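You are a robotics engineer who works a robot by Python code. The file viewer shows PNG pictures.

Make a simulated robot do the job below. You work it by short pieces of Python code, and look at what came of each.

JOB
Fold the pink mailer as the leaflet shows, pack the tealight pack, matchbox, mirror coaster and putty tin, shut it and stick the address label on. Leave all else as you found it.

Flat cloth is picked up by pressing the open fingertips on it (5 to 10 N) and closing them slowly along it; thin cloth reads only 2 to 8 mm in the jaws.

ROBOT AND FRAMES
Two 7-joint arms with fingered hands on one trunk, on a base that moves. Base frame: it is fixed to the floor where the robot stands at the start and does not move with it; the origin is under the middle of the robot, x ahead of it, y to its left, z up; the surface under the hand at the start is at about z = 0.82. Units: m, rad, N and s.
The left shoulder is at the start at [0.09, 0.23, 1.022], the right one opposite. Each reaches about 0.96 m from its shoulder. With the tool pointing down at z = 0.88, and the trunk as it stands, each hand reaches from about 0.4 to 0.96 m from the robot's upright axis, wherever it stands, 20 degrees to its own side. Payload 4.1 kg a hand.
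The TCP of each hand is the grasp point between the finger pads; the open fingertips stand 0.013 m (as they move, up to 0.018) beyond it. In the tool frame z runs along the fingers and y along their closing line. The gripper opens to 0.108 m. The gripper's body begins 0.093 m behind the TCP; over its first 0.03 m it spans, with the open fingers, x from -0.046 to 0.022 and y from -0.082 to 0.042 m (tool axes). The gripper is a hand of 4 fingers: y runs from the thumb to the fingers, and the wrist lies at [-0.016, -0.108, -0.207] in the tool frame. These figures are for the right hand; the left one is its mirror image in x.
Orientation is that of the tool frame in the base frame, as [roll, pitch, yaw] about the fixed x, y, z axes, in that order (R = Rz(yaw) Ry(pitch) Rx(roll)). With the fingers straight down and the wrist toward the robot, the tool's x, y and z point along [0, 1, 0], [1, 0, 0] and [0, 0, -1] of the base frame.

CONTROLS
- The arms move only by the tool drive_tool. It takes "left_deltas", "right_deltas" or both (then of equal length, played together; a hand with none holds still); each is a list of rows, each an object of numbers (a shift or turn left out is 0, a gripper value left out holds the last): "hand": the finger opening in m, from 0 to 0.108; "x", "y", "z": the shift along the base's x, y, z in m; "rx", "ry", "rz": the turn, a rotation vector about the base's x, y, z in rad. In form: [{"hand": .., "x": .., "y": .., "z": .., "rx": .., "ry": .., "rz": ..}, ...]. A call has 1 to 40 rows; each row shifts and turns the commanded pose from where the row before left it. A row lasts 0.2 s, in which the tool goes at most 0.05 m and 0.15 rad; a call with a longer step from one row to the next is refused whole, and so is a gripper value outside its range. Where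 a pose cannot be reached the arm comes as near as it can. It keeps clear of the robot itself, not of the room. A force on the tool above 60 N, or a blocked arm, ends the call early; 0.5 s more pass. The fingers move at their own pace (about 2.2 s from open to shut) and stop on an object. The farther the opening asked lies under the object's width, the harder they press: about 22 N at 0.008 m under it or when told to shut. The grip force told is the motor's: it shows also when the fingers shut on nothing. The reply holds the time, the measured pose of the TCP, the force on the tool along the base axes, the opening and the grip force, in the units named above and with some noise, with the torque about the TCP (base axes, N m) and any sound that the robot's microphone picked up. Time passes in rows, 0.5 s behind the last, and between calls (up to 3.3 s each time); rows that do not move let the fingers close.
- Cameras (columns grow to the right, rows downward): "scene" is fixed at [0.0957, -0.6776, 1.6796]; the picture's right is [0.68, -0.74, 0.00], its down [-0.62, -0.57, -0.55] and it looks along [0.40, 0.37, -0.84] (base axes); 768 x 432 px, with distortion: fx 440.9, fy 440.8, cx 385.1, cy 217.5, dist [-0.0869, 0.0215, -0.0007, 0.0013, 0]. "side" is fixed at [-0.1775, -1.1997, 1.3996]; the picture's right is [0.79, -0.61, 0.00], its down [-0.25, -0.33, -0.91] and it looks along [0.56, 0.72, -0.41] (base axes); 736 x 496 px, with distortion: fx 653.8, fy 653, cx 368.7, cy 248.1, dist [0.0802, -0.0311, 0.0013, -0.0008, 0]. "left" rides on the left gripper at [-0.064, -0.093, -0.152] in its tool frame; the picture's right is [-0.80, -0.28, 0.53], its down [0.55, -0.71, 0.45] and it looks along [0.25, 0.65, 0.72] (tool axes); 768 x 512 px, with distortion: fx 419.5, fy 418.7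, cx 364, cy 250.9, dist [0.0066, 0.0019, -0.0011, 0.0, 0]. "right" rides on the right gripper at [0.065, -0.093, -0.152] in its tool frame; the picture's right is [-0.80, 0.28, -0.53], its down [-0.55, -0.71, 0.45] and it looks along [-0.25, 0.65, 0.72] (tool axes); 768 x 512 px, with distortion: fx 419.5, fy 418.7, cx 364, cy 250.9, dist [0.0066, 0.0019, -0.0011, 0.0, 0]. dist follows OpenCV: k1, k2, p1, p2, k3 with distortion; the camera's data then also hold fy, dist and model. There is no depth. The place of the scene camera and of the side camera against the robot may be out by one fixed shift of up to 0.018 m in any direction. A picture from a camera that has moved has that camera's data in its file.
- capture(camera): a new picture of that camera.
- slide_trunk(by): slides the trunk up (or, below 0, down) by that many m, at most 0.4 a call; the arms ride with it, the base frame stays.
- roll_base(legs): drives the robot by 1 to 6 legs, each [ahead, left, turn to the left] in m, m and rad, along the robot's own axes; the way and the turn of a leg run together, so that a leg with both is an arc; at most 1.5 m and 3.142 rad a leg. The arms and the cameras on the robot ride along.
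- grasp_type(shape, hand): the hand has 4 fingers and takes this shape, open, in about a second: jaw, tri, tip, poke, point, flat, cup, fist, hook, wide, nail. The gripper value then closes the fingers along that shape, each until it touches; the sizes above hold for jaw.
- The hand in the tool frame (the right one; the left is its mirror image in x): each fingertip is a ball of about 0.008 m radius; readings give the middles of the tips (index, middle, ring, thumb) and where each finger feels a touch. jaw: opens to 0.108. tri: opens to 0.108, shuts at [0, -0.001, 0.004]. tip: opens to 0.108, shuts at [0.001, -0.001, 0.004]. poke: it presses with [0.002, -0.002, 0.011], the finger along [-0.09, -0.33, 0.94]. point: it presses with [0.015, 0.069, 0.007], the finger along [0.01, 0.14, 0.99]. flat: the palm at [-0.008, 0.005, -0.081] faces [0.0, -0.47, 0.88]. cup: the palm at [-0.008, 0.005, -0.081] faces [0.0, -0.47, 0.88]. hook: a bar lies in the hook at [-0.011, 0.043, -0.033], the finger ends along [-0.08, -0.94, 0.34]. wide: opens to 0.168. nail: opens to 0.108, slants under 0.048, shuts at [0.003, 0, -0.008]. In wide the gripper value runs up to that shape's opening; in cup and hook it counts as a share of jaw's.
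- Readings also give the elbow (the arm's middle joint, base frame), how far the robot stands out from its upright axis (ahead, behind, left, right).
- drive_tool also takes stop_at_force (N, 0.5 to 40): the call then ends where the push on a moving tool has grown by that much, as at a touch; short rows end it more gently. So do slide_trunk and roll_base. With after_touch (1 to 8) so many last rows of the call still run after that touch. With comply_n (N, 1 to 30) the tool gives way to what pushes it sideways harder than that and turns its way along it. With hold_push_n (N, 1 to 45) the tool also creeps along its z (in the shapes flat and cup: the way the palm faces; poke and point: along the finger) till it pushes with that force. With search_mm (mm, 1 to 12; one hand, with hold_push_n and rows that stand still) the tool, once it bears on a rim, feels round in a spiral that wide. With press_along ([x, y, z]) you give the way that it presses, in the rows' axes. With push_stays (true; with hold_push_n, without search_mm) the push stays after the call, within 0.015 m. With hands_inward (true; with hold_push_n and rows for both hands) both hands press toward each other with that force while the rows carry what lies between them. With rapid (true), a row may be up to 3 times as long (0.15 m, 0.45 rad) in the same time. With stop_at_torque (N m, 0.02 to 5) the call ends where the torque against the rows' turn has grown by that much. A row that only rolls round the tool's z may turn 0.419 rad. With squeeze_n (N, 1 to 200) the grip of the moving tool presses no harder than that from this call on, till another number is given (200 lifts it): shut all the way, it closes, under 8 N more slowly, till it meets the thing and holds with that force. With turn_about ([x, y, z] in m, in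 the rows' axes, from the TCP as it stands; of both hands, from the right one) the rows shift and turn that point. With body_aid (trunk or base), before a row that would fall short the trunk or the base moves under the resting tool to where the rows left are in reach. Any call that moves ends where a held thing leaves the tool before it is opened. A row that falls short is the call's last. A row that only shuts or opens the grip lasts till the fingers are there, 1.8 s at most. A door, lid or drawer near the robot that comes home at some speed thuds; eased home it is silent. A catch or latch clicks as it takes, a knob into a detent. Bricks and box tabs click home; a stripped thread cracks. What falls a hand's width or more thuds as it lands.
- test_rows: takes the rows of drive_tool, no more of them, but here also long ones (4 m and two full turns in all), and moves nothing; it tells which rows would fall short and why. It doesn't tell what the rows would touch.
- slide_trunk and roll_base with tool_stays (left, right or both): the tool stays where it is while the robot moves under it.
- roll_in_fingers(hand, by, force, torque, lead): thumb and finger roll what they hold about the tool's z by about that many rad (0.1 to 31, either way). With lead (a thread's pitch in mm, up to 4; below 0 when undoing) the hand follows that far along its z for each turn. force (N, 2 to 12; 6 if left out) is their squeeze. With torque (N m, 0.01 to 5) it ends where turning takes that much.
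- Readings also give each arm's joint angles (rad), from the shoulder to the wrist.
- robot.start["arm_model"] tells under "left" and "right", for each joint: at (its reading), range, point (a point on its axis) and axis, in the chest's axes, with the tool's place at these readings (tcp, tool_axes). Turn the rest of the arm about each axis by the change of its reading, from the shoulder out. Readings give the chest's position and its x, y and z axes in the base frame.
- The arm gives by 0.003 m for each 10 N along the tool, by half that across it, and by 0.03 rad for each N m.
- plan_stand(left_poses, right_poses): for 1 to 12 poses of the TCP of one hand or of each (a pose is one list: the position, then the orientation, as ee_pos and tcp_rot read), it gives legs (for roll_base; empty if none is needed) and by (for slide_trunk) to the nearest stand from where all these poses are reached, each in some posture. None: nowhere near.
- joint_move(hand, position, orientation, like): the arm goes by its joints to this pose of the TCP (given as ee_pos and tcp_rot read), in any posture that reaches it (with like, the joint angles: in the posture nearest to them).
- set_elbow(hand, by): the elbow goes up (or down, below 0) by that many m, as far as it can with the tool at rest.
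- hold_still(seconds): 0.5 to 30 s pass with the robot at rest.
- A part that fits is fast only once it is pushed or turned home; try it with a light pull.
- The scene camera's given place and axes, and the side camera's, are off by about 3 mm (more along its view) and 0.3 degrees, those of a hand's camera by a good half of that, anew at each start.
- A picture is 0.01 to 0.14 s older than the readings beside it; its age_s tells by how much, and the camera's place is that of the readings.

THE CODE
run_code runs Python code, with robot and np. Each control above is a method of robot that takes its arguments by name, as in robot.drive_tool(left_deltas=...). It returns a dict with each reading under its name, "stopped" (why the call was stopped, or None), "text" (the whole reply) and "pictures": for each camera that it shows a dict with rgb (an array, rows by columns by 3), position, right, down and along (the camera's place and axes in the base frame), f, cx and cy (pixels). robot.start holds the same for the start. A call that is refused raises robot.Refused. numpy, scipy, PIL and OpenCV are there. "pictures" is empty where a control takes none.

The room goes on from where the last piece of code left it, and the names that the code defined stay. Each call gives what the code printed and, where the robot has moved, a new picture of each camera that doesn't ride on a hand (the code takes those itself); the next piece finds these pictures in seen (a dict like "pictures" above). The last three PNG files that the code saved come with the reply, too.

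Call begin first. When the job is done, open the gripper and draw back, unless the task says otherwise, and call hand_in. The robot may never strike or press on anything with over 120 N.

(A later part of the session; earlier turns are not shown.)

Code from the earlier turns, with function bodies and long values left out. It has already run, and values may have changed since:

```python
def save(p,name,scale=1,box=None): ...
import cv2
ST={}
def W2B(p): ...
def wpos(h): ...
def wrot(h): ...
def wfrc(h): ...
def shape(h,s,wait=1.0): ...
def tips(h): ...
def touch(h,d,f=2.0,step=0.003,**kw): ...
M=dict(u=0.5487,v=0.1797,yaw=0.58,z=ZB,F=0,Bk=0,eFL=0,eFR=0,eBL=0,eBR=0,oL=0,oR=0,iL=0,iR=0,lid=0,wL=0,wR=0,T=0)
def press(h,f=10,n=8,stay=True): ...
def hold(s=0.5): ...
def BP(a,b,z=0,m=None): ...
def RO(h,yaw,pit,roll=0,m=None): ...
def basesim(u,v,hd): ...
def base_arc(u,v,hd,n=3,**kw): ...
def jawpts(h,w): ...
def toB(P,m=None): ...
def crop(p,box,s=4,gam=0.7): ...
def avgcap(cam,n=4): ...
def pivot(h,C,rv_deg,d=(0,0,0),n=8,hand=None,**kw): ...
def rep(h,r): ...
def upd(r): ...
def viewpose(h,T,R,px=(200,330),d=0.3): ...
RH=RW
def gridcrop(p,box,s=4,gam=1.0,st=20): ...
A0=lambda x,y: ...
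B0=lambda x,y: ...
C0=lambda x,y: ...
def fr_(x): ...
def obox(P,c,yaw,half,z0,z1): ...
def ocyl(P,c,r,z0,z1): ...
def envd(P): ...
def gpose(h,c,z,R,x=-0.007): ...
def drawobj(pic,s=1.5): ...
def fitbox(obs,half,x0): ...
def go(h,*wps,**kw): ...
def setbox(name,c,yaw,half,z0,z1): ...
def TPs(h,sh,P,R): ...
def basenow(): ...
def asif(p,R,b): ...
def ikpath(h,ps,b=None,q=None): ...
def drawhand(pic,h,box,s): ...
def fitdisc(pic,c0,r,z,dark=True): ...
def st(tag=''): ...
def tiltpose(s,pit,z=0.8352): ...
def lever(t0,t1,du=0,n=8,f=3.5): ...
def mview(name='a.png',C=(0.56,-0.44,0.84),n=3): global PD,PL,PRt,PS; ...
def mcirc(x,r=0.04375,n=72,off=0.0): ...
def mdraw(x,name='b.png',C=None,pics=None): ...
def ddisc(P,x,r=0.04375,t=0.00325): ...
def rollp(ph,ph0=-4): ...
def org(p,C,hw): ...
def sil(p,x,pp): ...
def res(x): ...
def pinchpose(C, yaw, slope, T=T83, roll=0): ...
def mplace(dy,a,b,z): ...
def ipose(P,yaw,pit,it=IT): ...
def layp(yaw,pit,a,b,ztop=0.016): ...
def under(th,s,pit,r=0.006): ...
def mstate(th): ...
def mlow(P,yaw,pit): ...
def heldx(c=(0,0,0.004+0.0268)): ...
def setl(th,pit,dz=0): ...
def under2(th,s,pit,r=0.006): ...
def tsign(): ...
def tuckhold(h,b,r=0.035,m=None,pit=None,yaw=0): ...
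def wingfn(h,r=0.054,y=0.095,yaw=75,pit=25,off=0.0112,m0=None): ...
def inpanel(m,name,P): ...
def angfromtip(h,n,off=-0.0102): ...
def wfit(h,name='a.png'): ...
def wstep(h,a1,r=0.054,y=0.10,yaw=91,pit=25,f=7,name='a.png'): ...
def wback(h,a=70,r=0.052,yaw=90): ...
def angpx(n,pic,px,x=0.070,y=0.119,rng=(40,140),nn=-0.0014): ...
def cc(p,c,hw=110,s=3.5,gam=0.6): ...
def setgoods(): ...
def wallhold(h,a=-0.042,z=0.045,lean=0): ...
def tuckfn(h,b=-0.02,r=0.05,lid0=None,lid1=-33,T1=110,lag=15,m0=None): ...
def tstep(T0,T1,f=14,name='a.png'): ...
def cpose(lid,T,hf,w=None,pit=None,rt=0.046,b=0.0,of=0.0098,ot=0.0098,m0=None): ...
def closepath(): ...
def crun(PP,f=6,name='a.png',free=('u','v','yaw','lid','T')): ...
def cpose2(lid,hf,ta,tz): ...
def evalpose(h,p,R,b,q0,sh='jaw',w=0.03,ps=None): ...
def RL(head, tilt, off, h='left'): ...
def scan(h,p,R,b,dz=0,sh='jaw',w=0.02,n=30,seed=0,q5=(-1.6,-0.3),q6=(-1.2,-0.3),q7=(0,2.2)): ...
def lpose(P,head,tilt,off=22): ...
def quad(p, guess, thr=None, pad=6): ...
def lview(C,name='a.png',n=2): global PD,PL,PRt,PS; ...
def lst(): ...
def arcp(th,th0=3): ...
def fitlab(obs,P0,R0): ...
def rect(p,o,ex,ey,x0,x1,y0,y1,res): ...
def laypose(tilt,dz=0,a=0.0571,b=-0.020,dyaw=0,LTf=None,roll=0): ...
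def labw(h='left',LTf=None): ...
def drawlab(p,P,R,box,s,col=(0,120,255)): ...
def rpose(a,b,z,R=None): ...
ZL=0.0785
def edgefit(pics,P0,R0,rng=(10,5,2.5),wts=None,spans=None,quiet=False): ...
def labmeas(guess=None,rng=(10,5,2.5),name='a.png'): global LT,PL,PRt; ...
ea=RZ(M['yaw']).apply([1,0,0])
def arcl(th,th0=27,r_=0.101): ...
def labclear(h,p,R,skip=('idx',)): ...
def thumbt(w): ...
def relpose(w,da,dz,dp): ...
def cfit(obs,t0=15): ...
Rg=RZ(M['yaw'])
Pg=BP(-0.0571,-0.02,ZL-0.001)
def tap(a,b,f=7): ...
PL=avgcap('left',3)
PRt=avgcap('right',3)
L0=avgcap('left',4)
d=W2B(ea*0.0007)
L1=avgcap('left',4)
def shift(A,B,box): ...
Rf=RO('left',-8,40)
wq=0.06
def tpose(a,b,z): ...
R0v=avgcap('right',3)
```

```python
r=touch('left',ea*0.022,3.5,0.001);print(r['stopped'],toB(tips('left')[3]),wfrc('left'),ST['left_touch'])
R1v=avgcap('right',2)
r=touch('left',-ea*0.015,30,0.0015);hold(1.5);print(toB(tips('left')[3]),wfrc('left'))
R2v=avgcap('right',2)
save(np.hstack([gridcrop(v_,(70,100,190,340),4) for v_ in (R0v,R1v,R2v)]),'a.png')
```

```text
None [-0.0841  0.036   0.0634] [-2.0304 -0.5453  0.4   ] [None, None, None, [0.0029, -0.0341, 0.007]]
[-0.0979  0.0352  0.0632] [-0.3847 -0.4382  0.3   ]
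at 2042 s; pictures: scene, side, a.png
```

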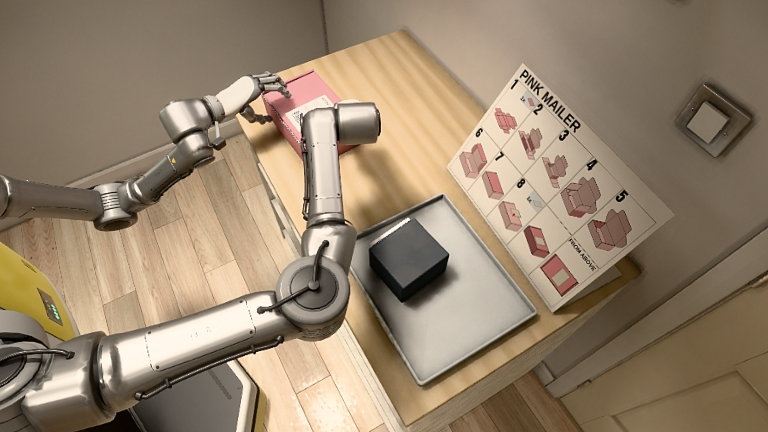

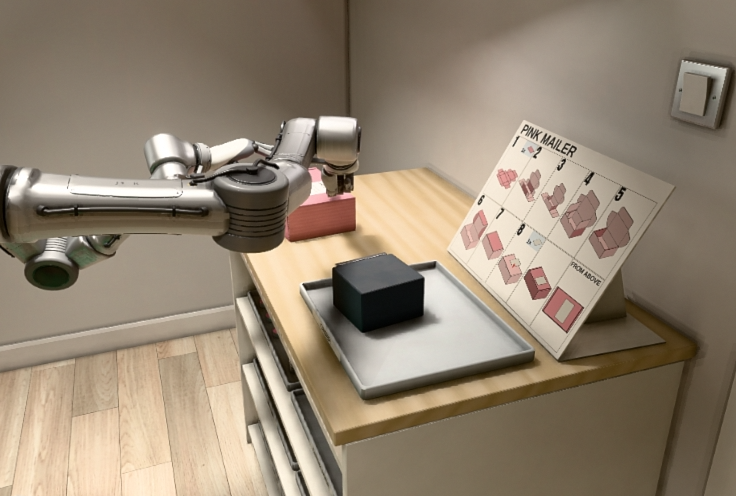

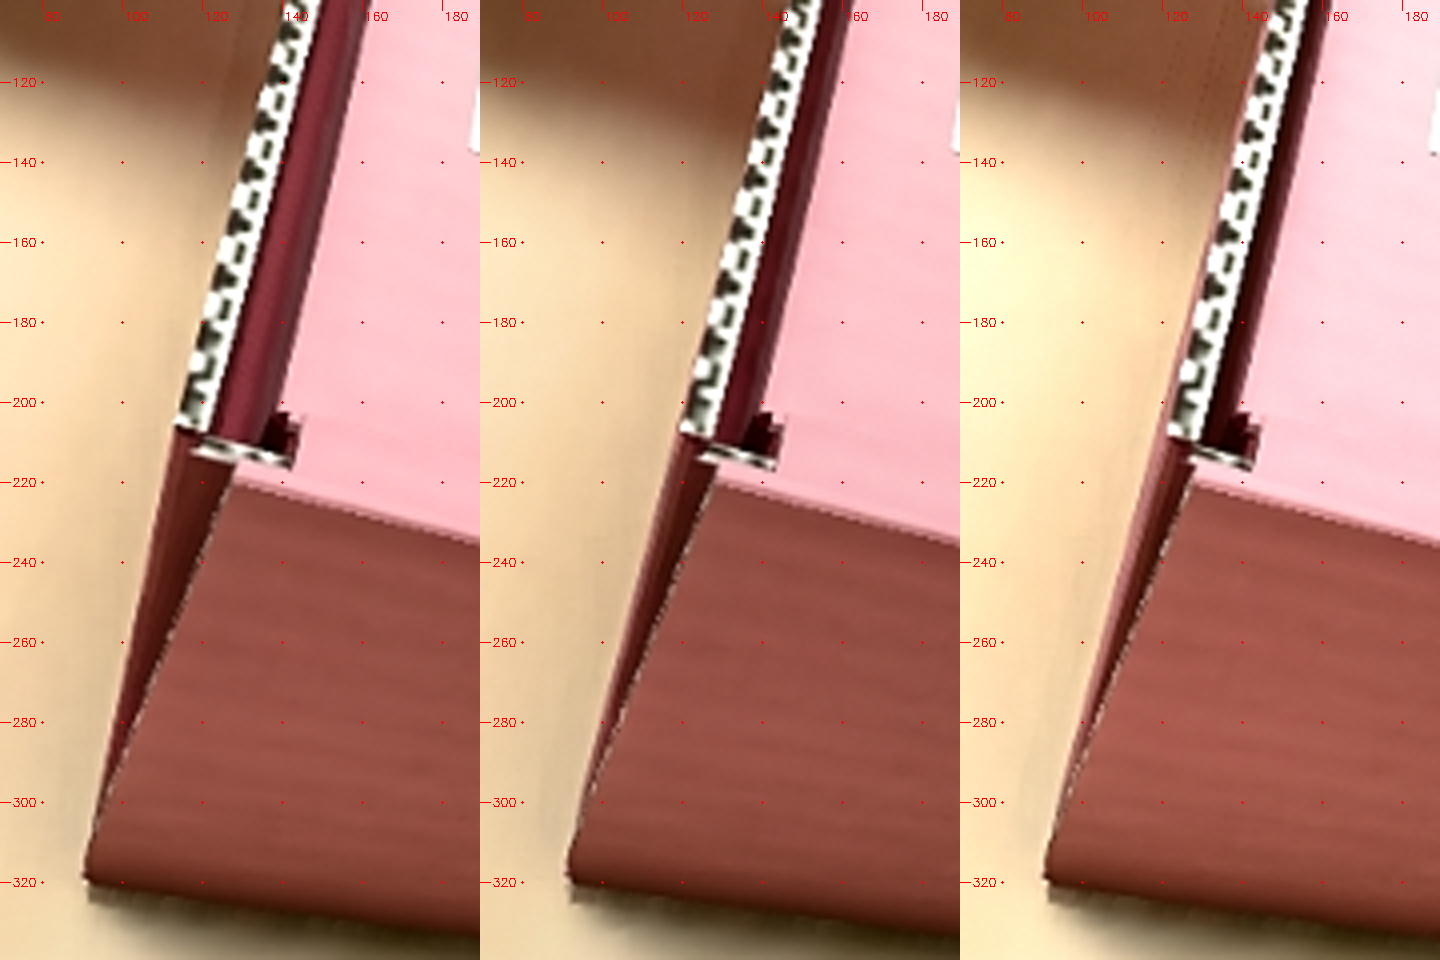

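```python
r=touch('left',ea*0.020,3.5,0.001);print(r['stopped'],toB(tips('left')[3]),wfrc('left'),ST['left_touch'],wfrc('right'))
R1v=avgcap('right',2)
r=touch('left',-ea*0.02,30,0.0015);hold(2);print(toB(tips('left')[3]),wfrc('left'))
R3v=avgcap('right',2)
save(np.hstack([gridcrop(v_,(70,100,190,340),4) for v_ in (R2v,R1v,R3v)]),'a.png')
```

```text
stopped in row 18 (left hand): the force on the tool changed by as much as was asked; the commanded pose now lies on the row's line, as far along as the tool got [-0.083   0.0364  0.064 ] [-2.7848 -0.1569  0.5   ] [None, None, None, [0.0032, -0.0337, 0.0083]] [-0.3698  0.8266  7.3   ]
[-0.1018  0.0364  0.0626] [ 0.4114  0.0268 -0.5   ]
at 2052 s; pictures: scene, side, a.png
```

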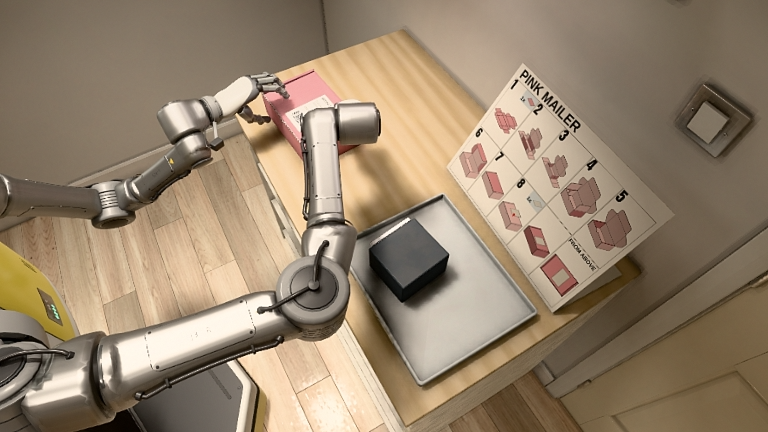

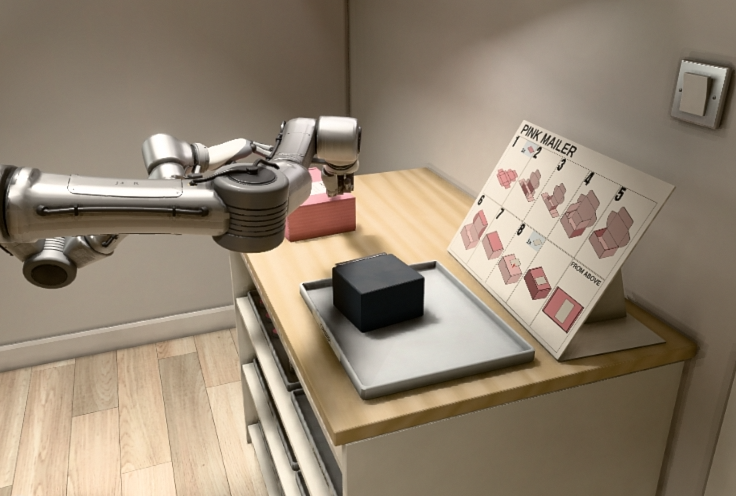

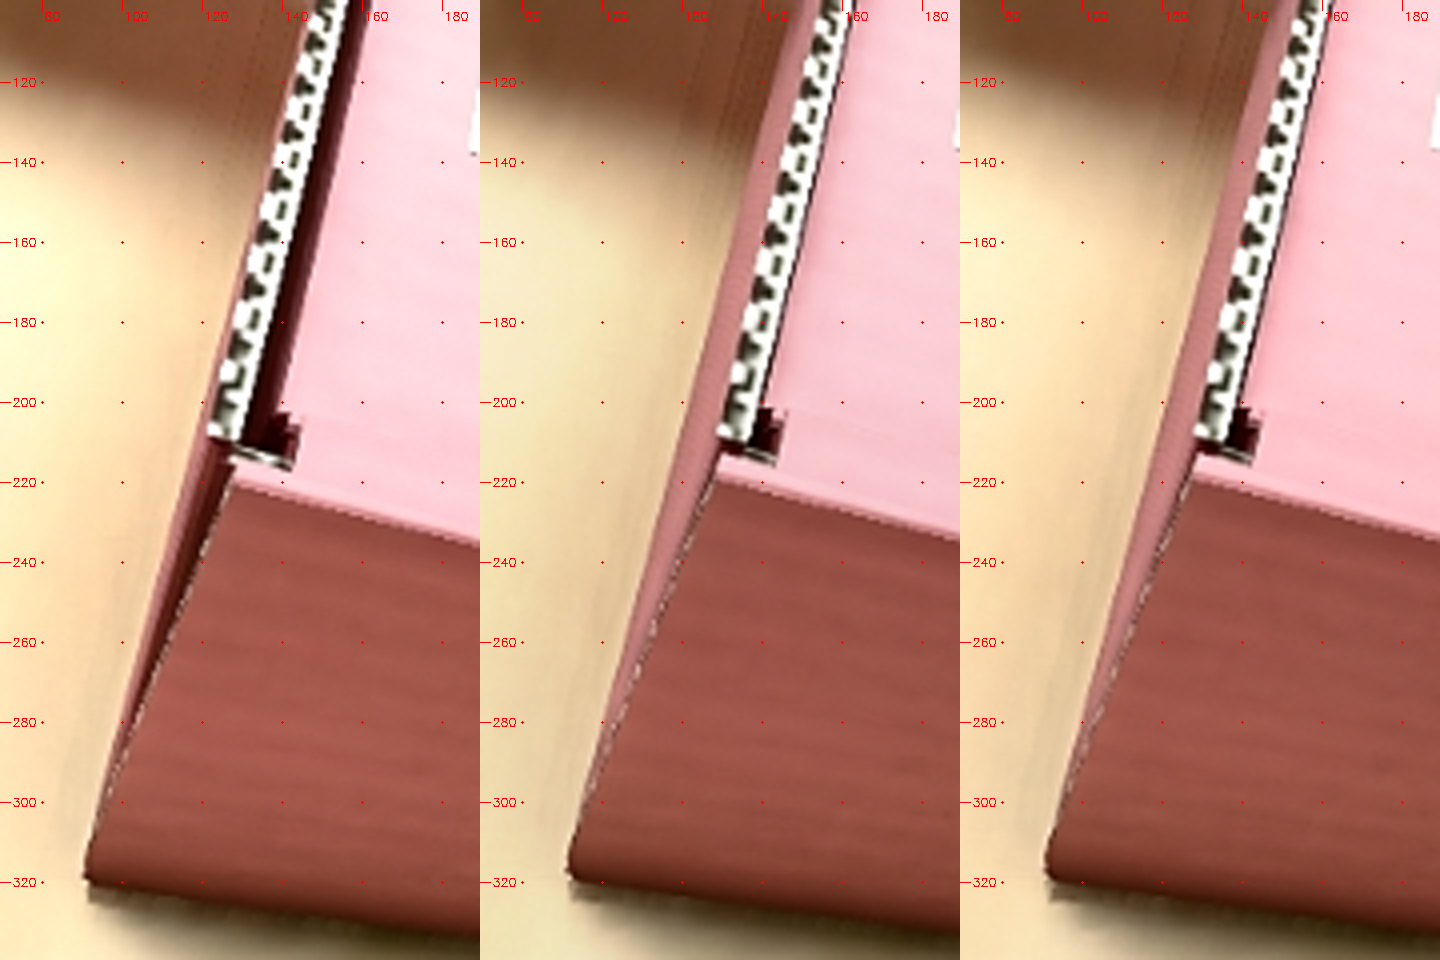

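```python
M['F']=90
r=go('left',tpose(-0.115,0.035,0.11),(BP(-0.13,0.04,0.2),RO('left',-5,28)),step=0.012,rstep=0.05,free=0.0)
r=touch('right',[0,0,0.02],40,0.002)
r=go('right',rpose(0.05,-0.09,ZL+0.06),rpose(0.07,-0.10,ZL+0.11),step=0.015)
A0=avgcap('right',3);B0=avgcap('left',3)
hold(20)
A1=avgcap('right',3);B1=avgcap('left',3)
print(shift(A0,A1,(60,100,280,270)),shift(A0,A1,(0,200,70,330)),shift(B0,B1,(450,300,700,480)))
save(np.hstack([gridcrop(A1,(0,0,400,400),2.2),gridcrop(B1,(368,112,768,512),2.2)]),'a.png')
```

```text
chk left n 12 jm 0.29  F:17(thumbTIP@0) T:21(thumbTIP@0) lid:24(thumbTIP@0)
L p [0.4081 0.2113 1.0248] y [0.87 0.16 0.47] z [ 0.46  0.09 -0.88] F [0.1 1.  0.3] w 0.0603 q [ 0.74  0.28 -0.27  2.18  0.06 -1.73  0.49] touch []
  chk right n 8 jm 0.98  lid:18(idxTIP@0)
R p [0.6131 0.0257 1.0017] y [0.32 0.94 0.14] z [ 0.05  0.14 -0.99] F [-0.5  0.3 -0.3] w 0.1036 q [ 1.49  0.69 -1.05  1.18  1.69 -1.01 -0.23] touch []
(array([ 0.23, -0.97], dtype=float32), 0.988) (array([ 0.03, -0.79], dtype=float32), 0.999) (array([0.49, 0.08], dtype=float32), 1.0)
at 2079 s; pictures: scene, side, a.png
```

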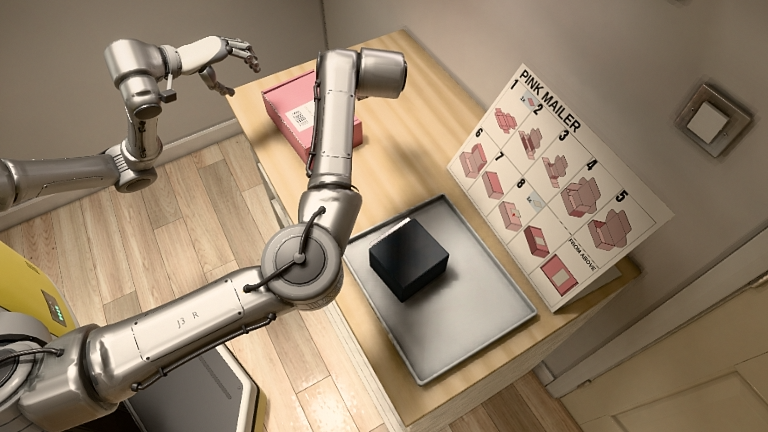

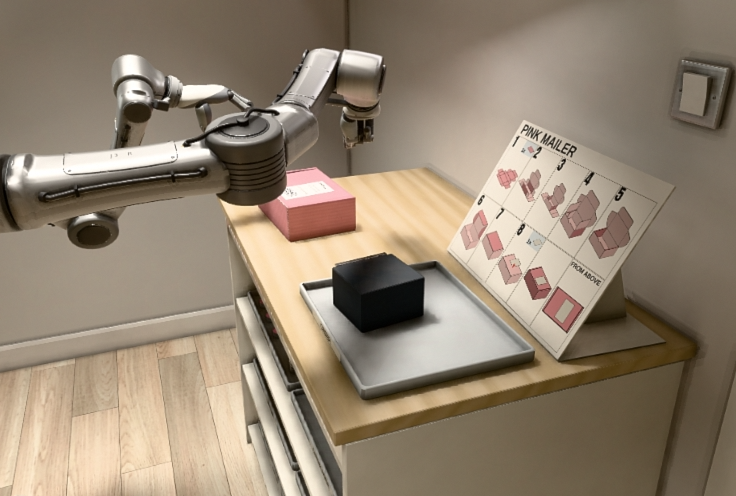

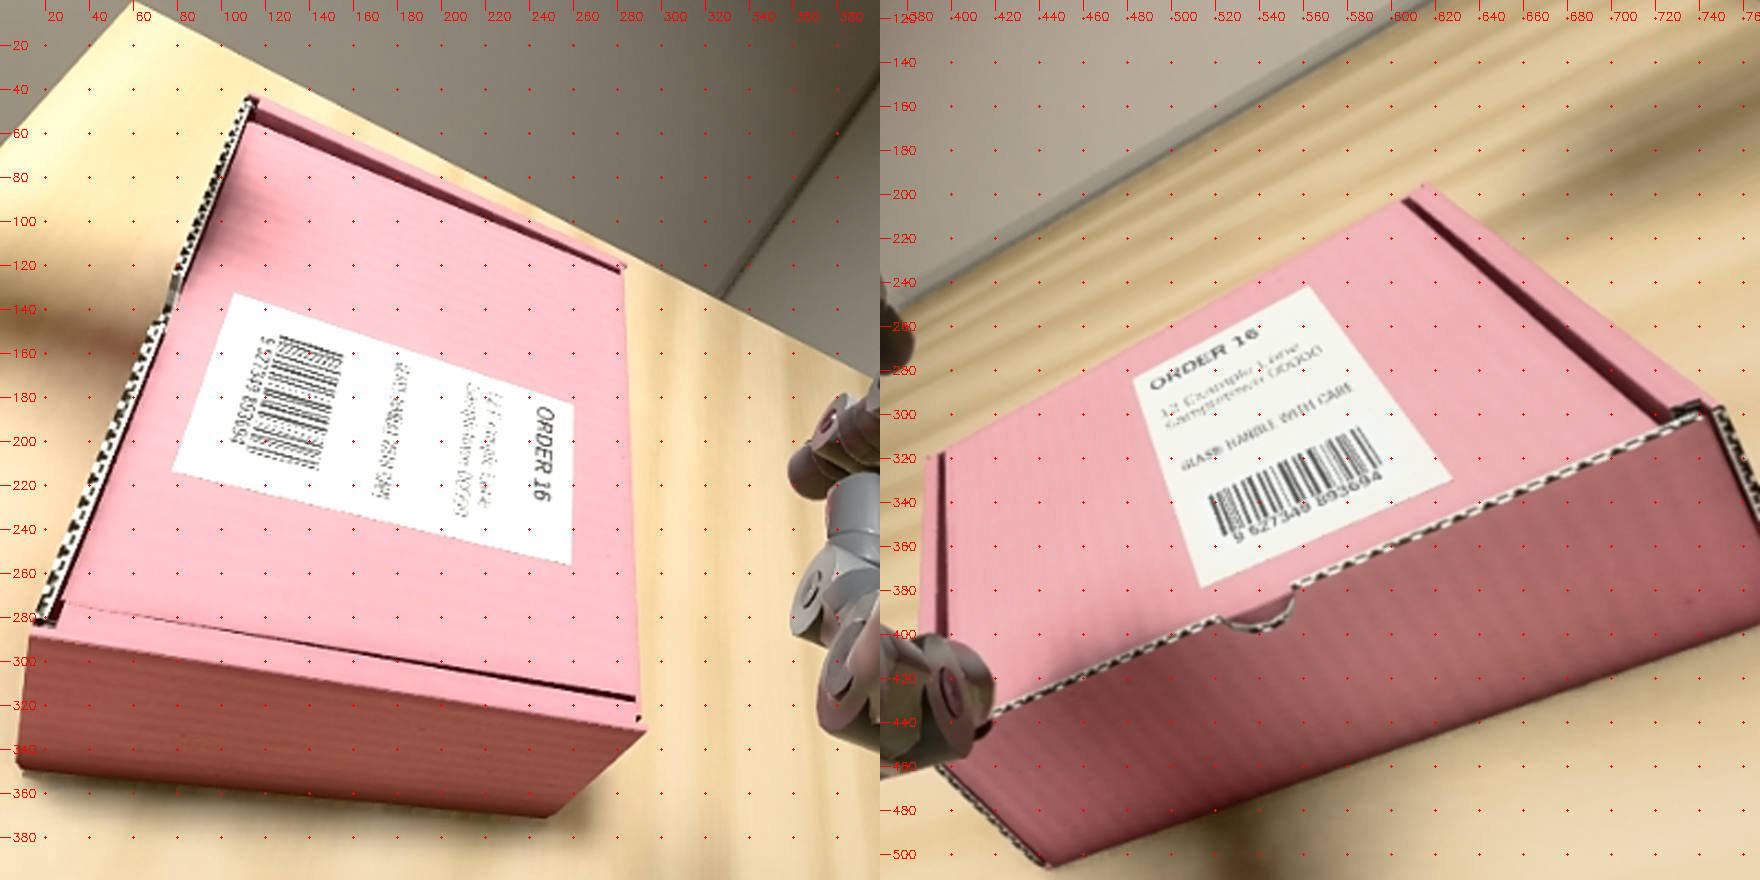

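```python
r=go('right',(wpos('right')+[-0.03,-0.04,0.06],wrot('right')),(np.array([0.46,-0.2,1.1]),RH('right',45,12)),step=0.025)
r=shape('right','jaw')
r=upd(robot.drive_tool(left_deltas=[dict(hand=0.108,z=0.02)]*3+[{}]*5,right_deltas=[dict(hand=0.108)]*8,squeeze_n=200))
basesim(-0.36,-0.05,12)
r=base_arc(-0.36,-0.05,12,n=1)
print(ST['left_grip_width'],ST['right_grip_width'],wpos('left'),wpos('right'))
S1_=avgcap('scene',3);D1_=avgcap('side',3)
s0=robot.start['pictures']
save(np.vstack([np.hstack([s0['scene']['rgb'],S1_['rgb']]),np.hstack([np.pad(s0['side']['rgb'],((0,0),(0,32),(0,0))),np.pad(D1_['rgb'],((0,0),(0,32),(0,0)))])]).astype(np.uint8),'a.png')
for nm,bx in (('tray corner',(395,355,450,395)),('tray corner2',(420,188,460,215)),('leaflet',(480,70,660,290)),('disp',(395,270,450,305)),('switch',(665,75,760,165))):
    try: print(nm,shift(s0['scene'],S1_,bx))
    except Exception as e: print(nm,'n/a')
```

```text
chk right n 14 jm 0.33  
R p [ 0.4601 -0.1979  1.0981] y [0.69 0.7  0.21] z [ 0.15  0.14 -0.98] F [ 0.2 -0.8  0.5] w 0.1036 q [ 1.36  1.5  -0.98  2.2   1.42 -0.95  0.65] touch []
left {'box': (0.177, 'thumbTIP', 0.0)}
right {'disp': (0.184, 'thumbTIP', 0.0), 'bar': (0.186, 'thumbTIP', 0.0)}
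base [-0.3609 -0.0511  0.    ] 11.74394315112636 None
0.1053 0.1056 [0.2644 0.2467 1.0836] [ 0.2954 -0.1642  1.098 ]
tray corner (array([-0.47,  0.34], dtype=float32), 0.537)
tray corner2 n/a
leaflet (array([ 0.07, -0.07], dtype=float32), 0.895)
disp (array([-1.11, -3.33], dtype=float32), 0.758)
switch (array([-0.04, -0.16], dtype=float32), 0.922)
at 2089 s; pictures: scene, side, a.png
```

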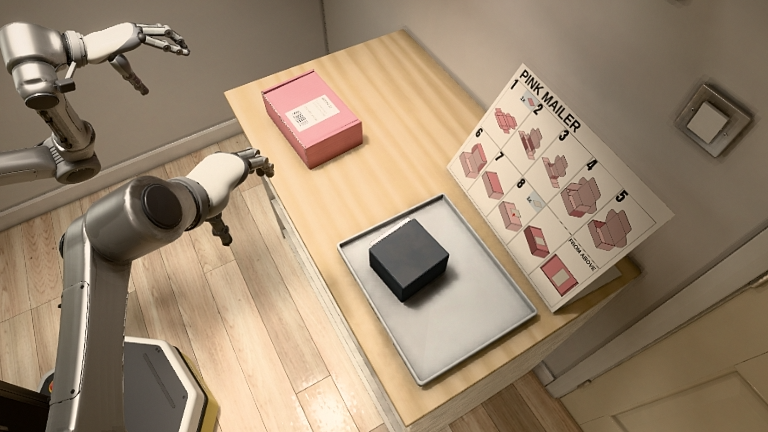

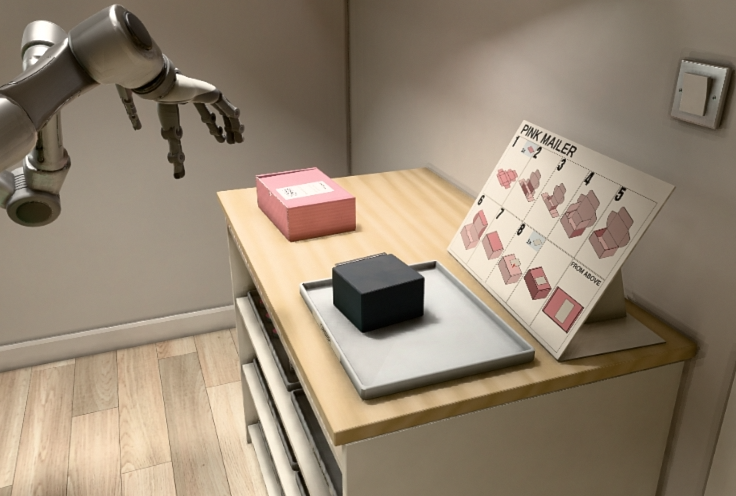

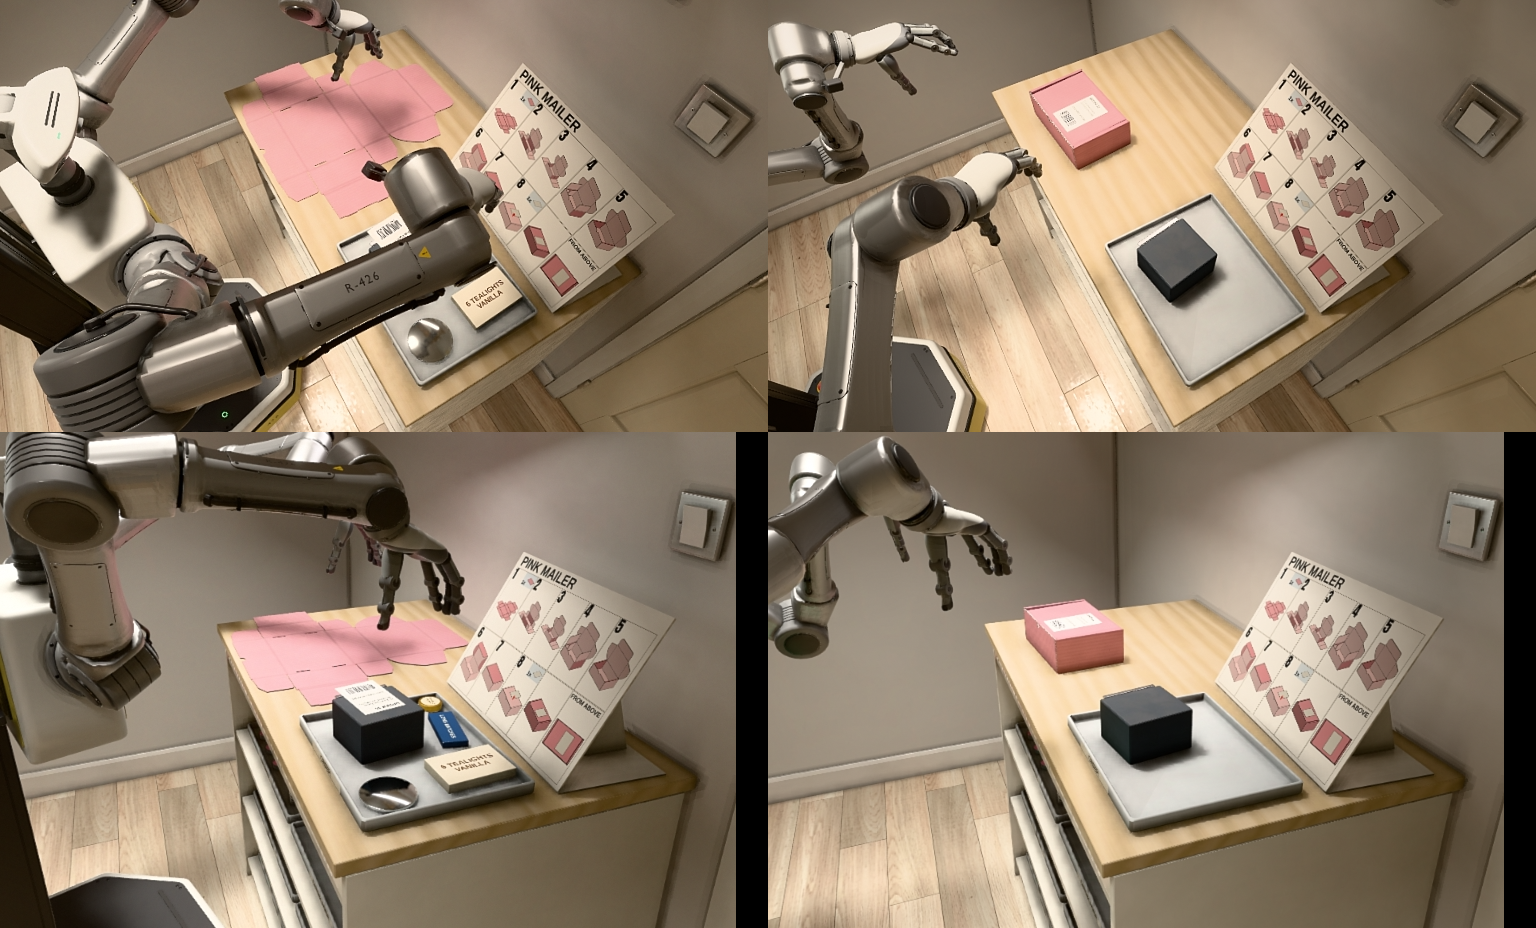

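Request:
hand_in()

```text
Handed in.
```

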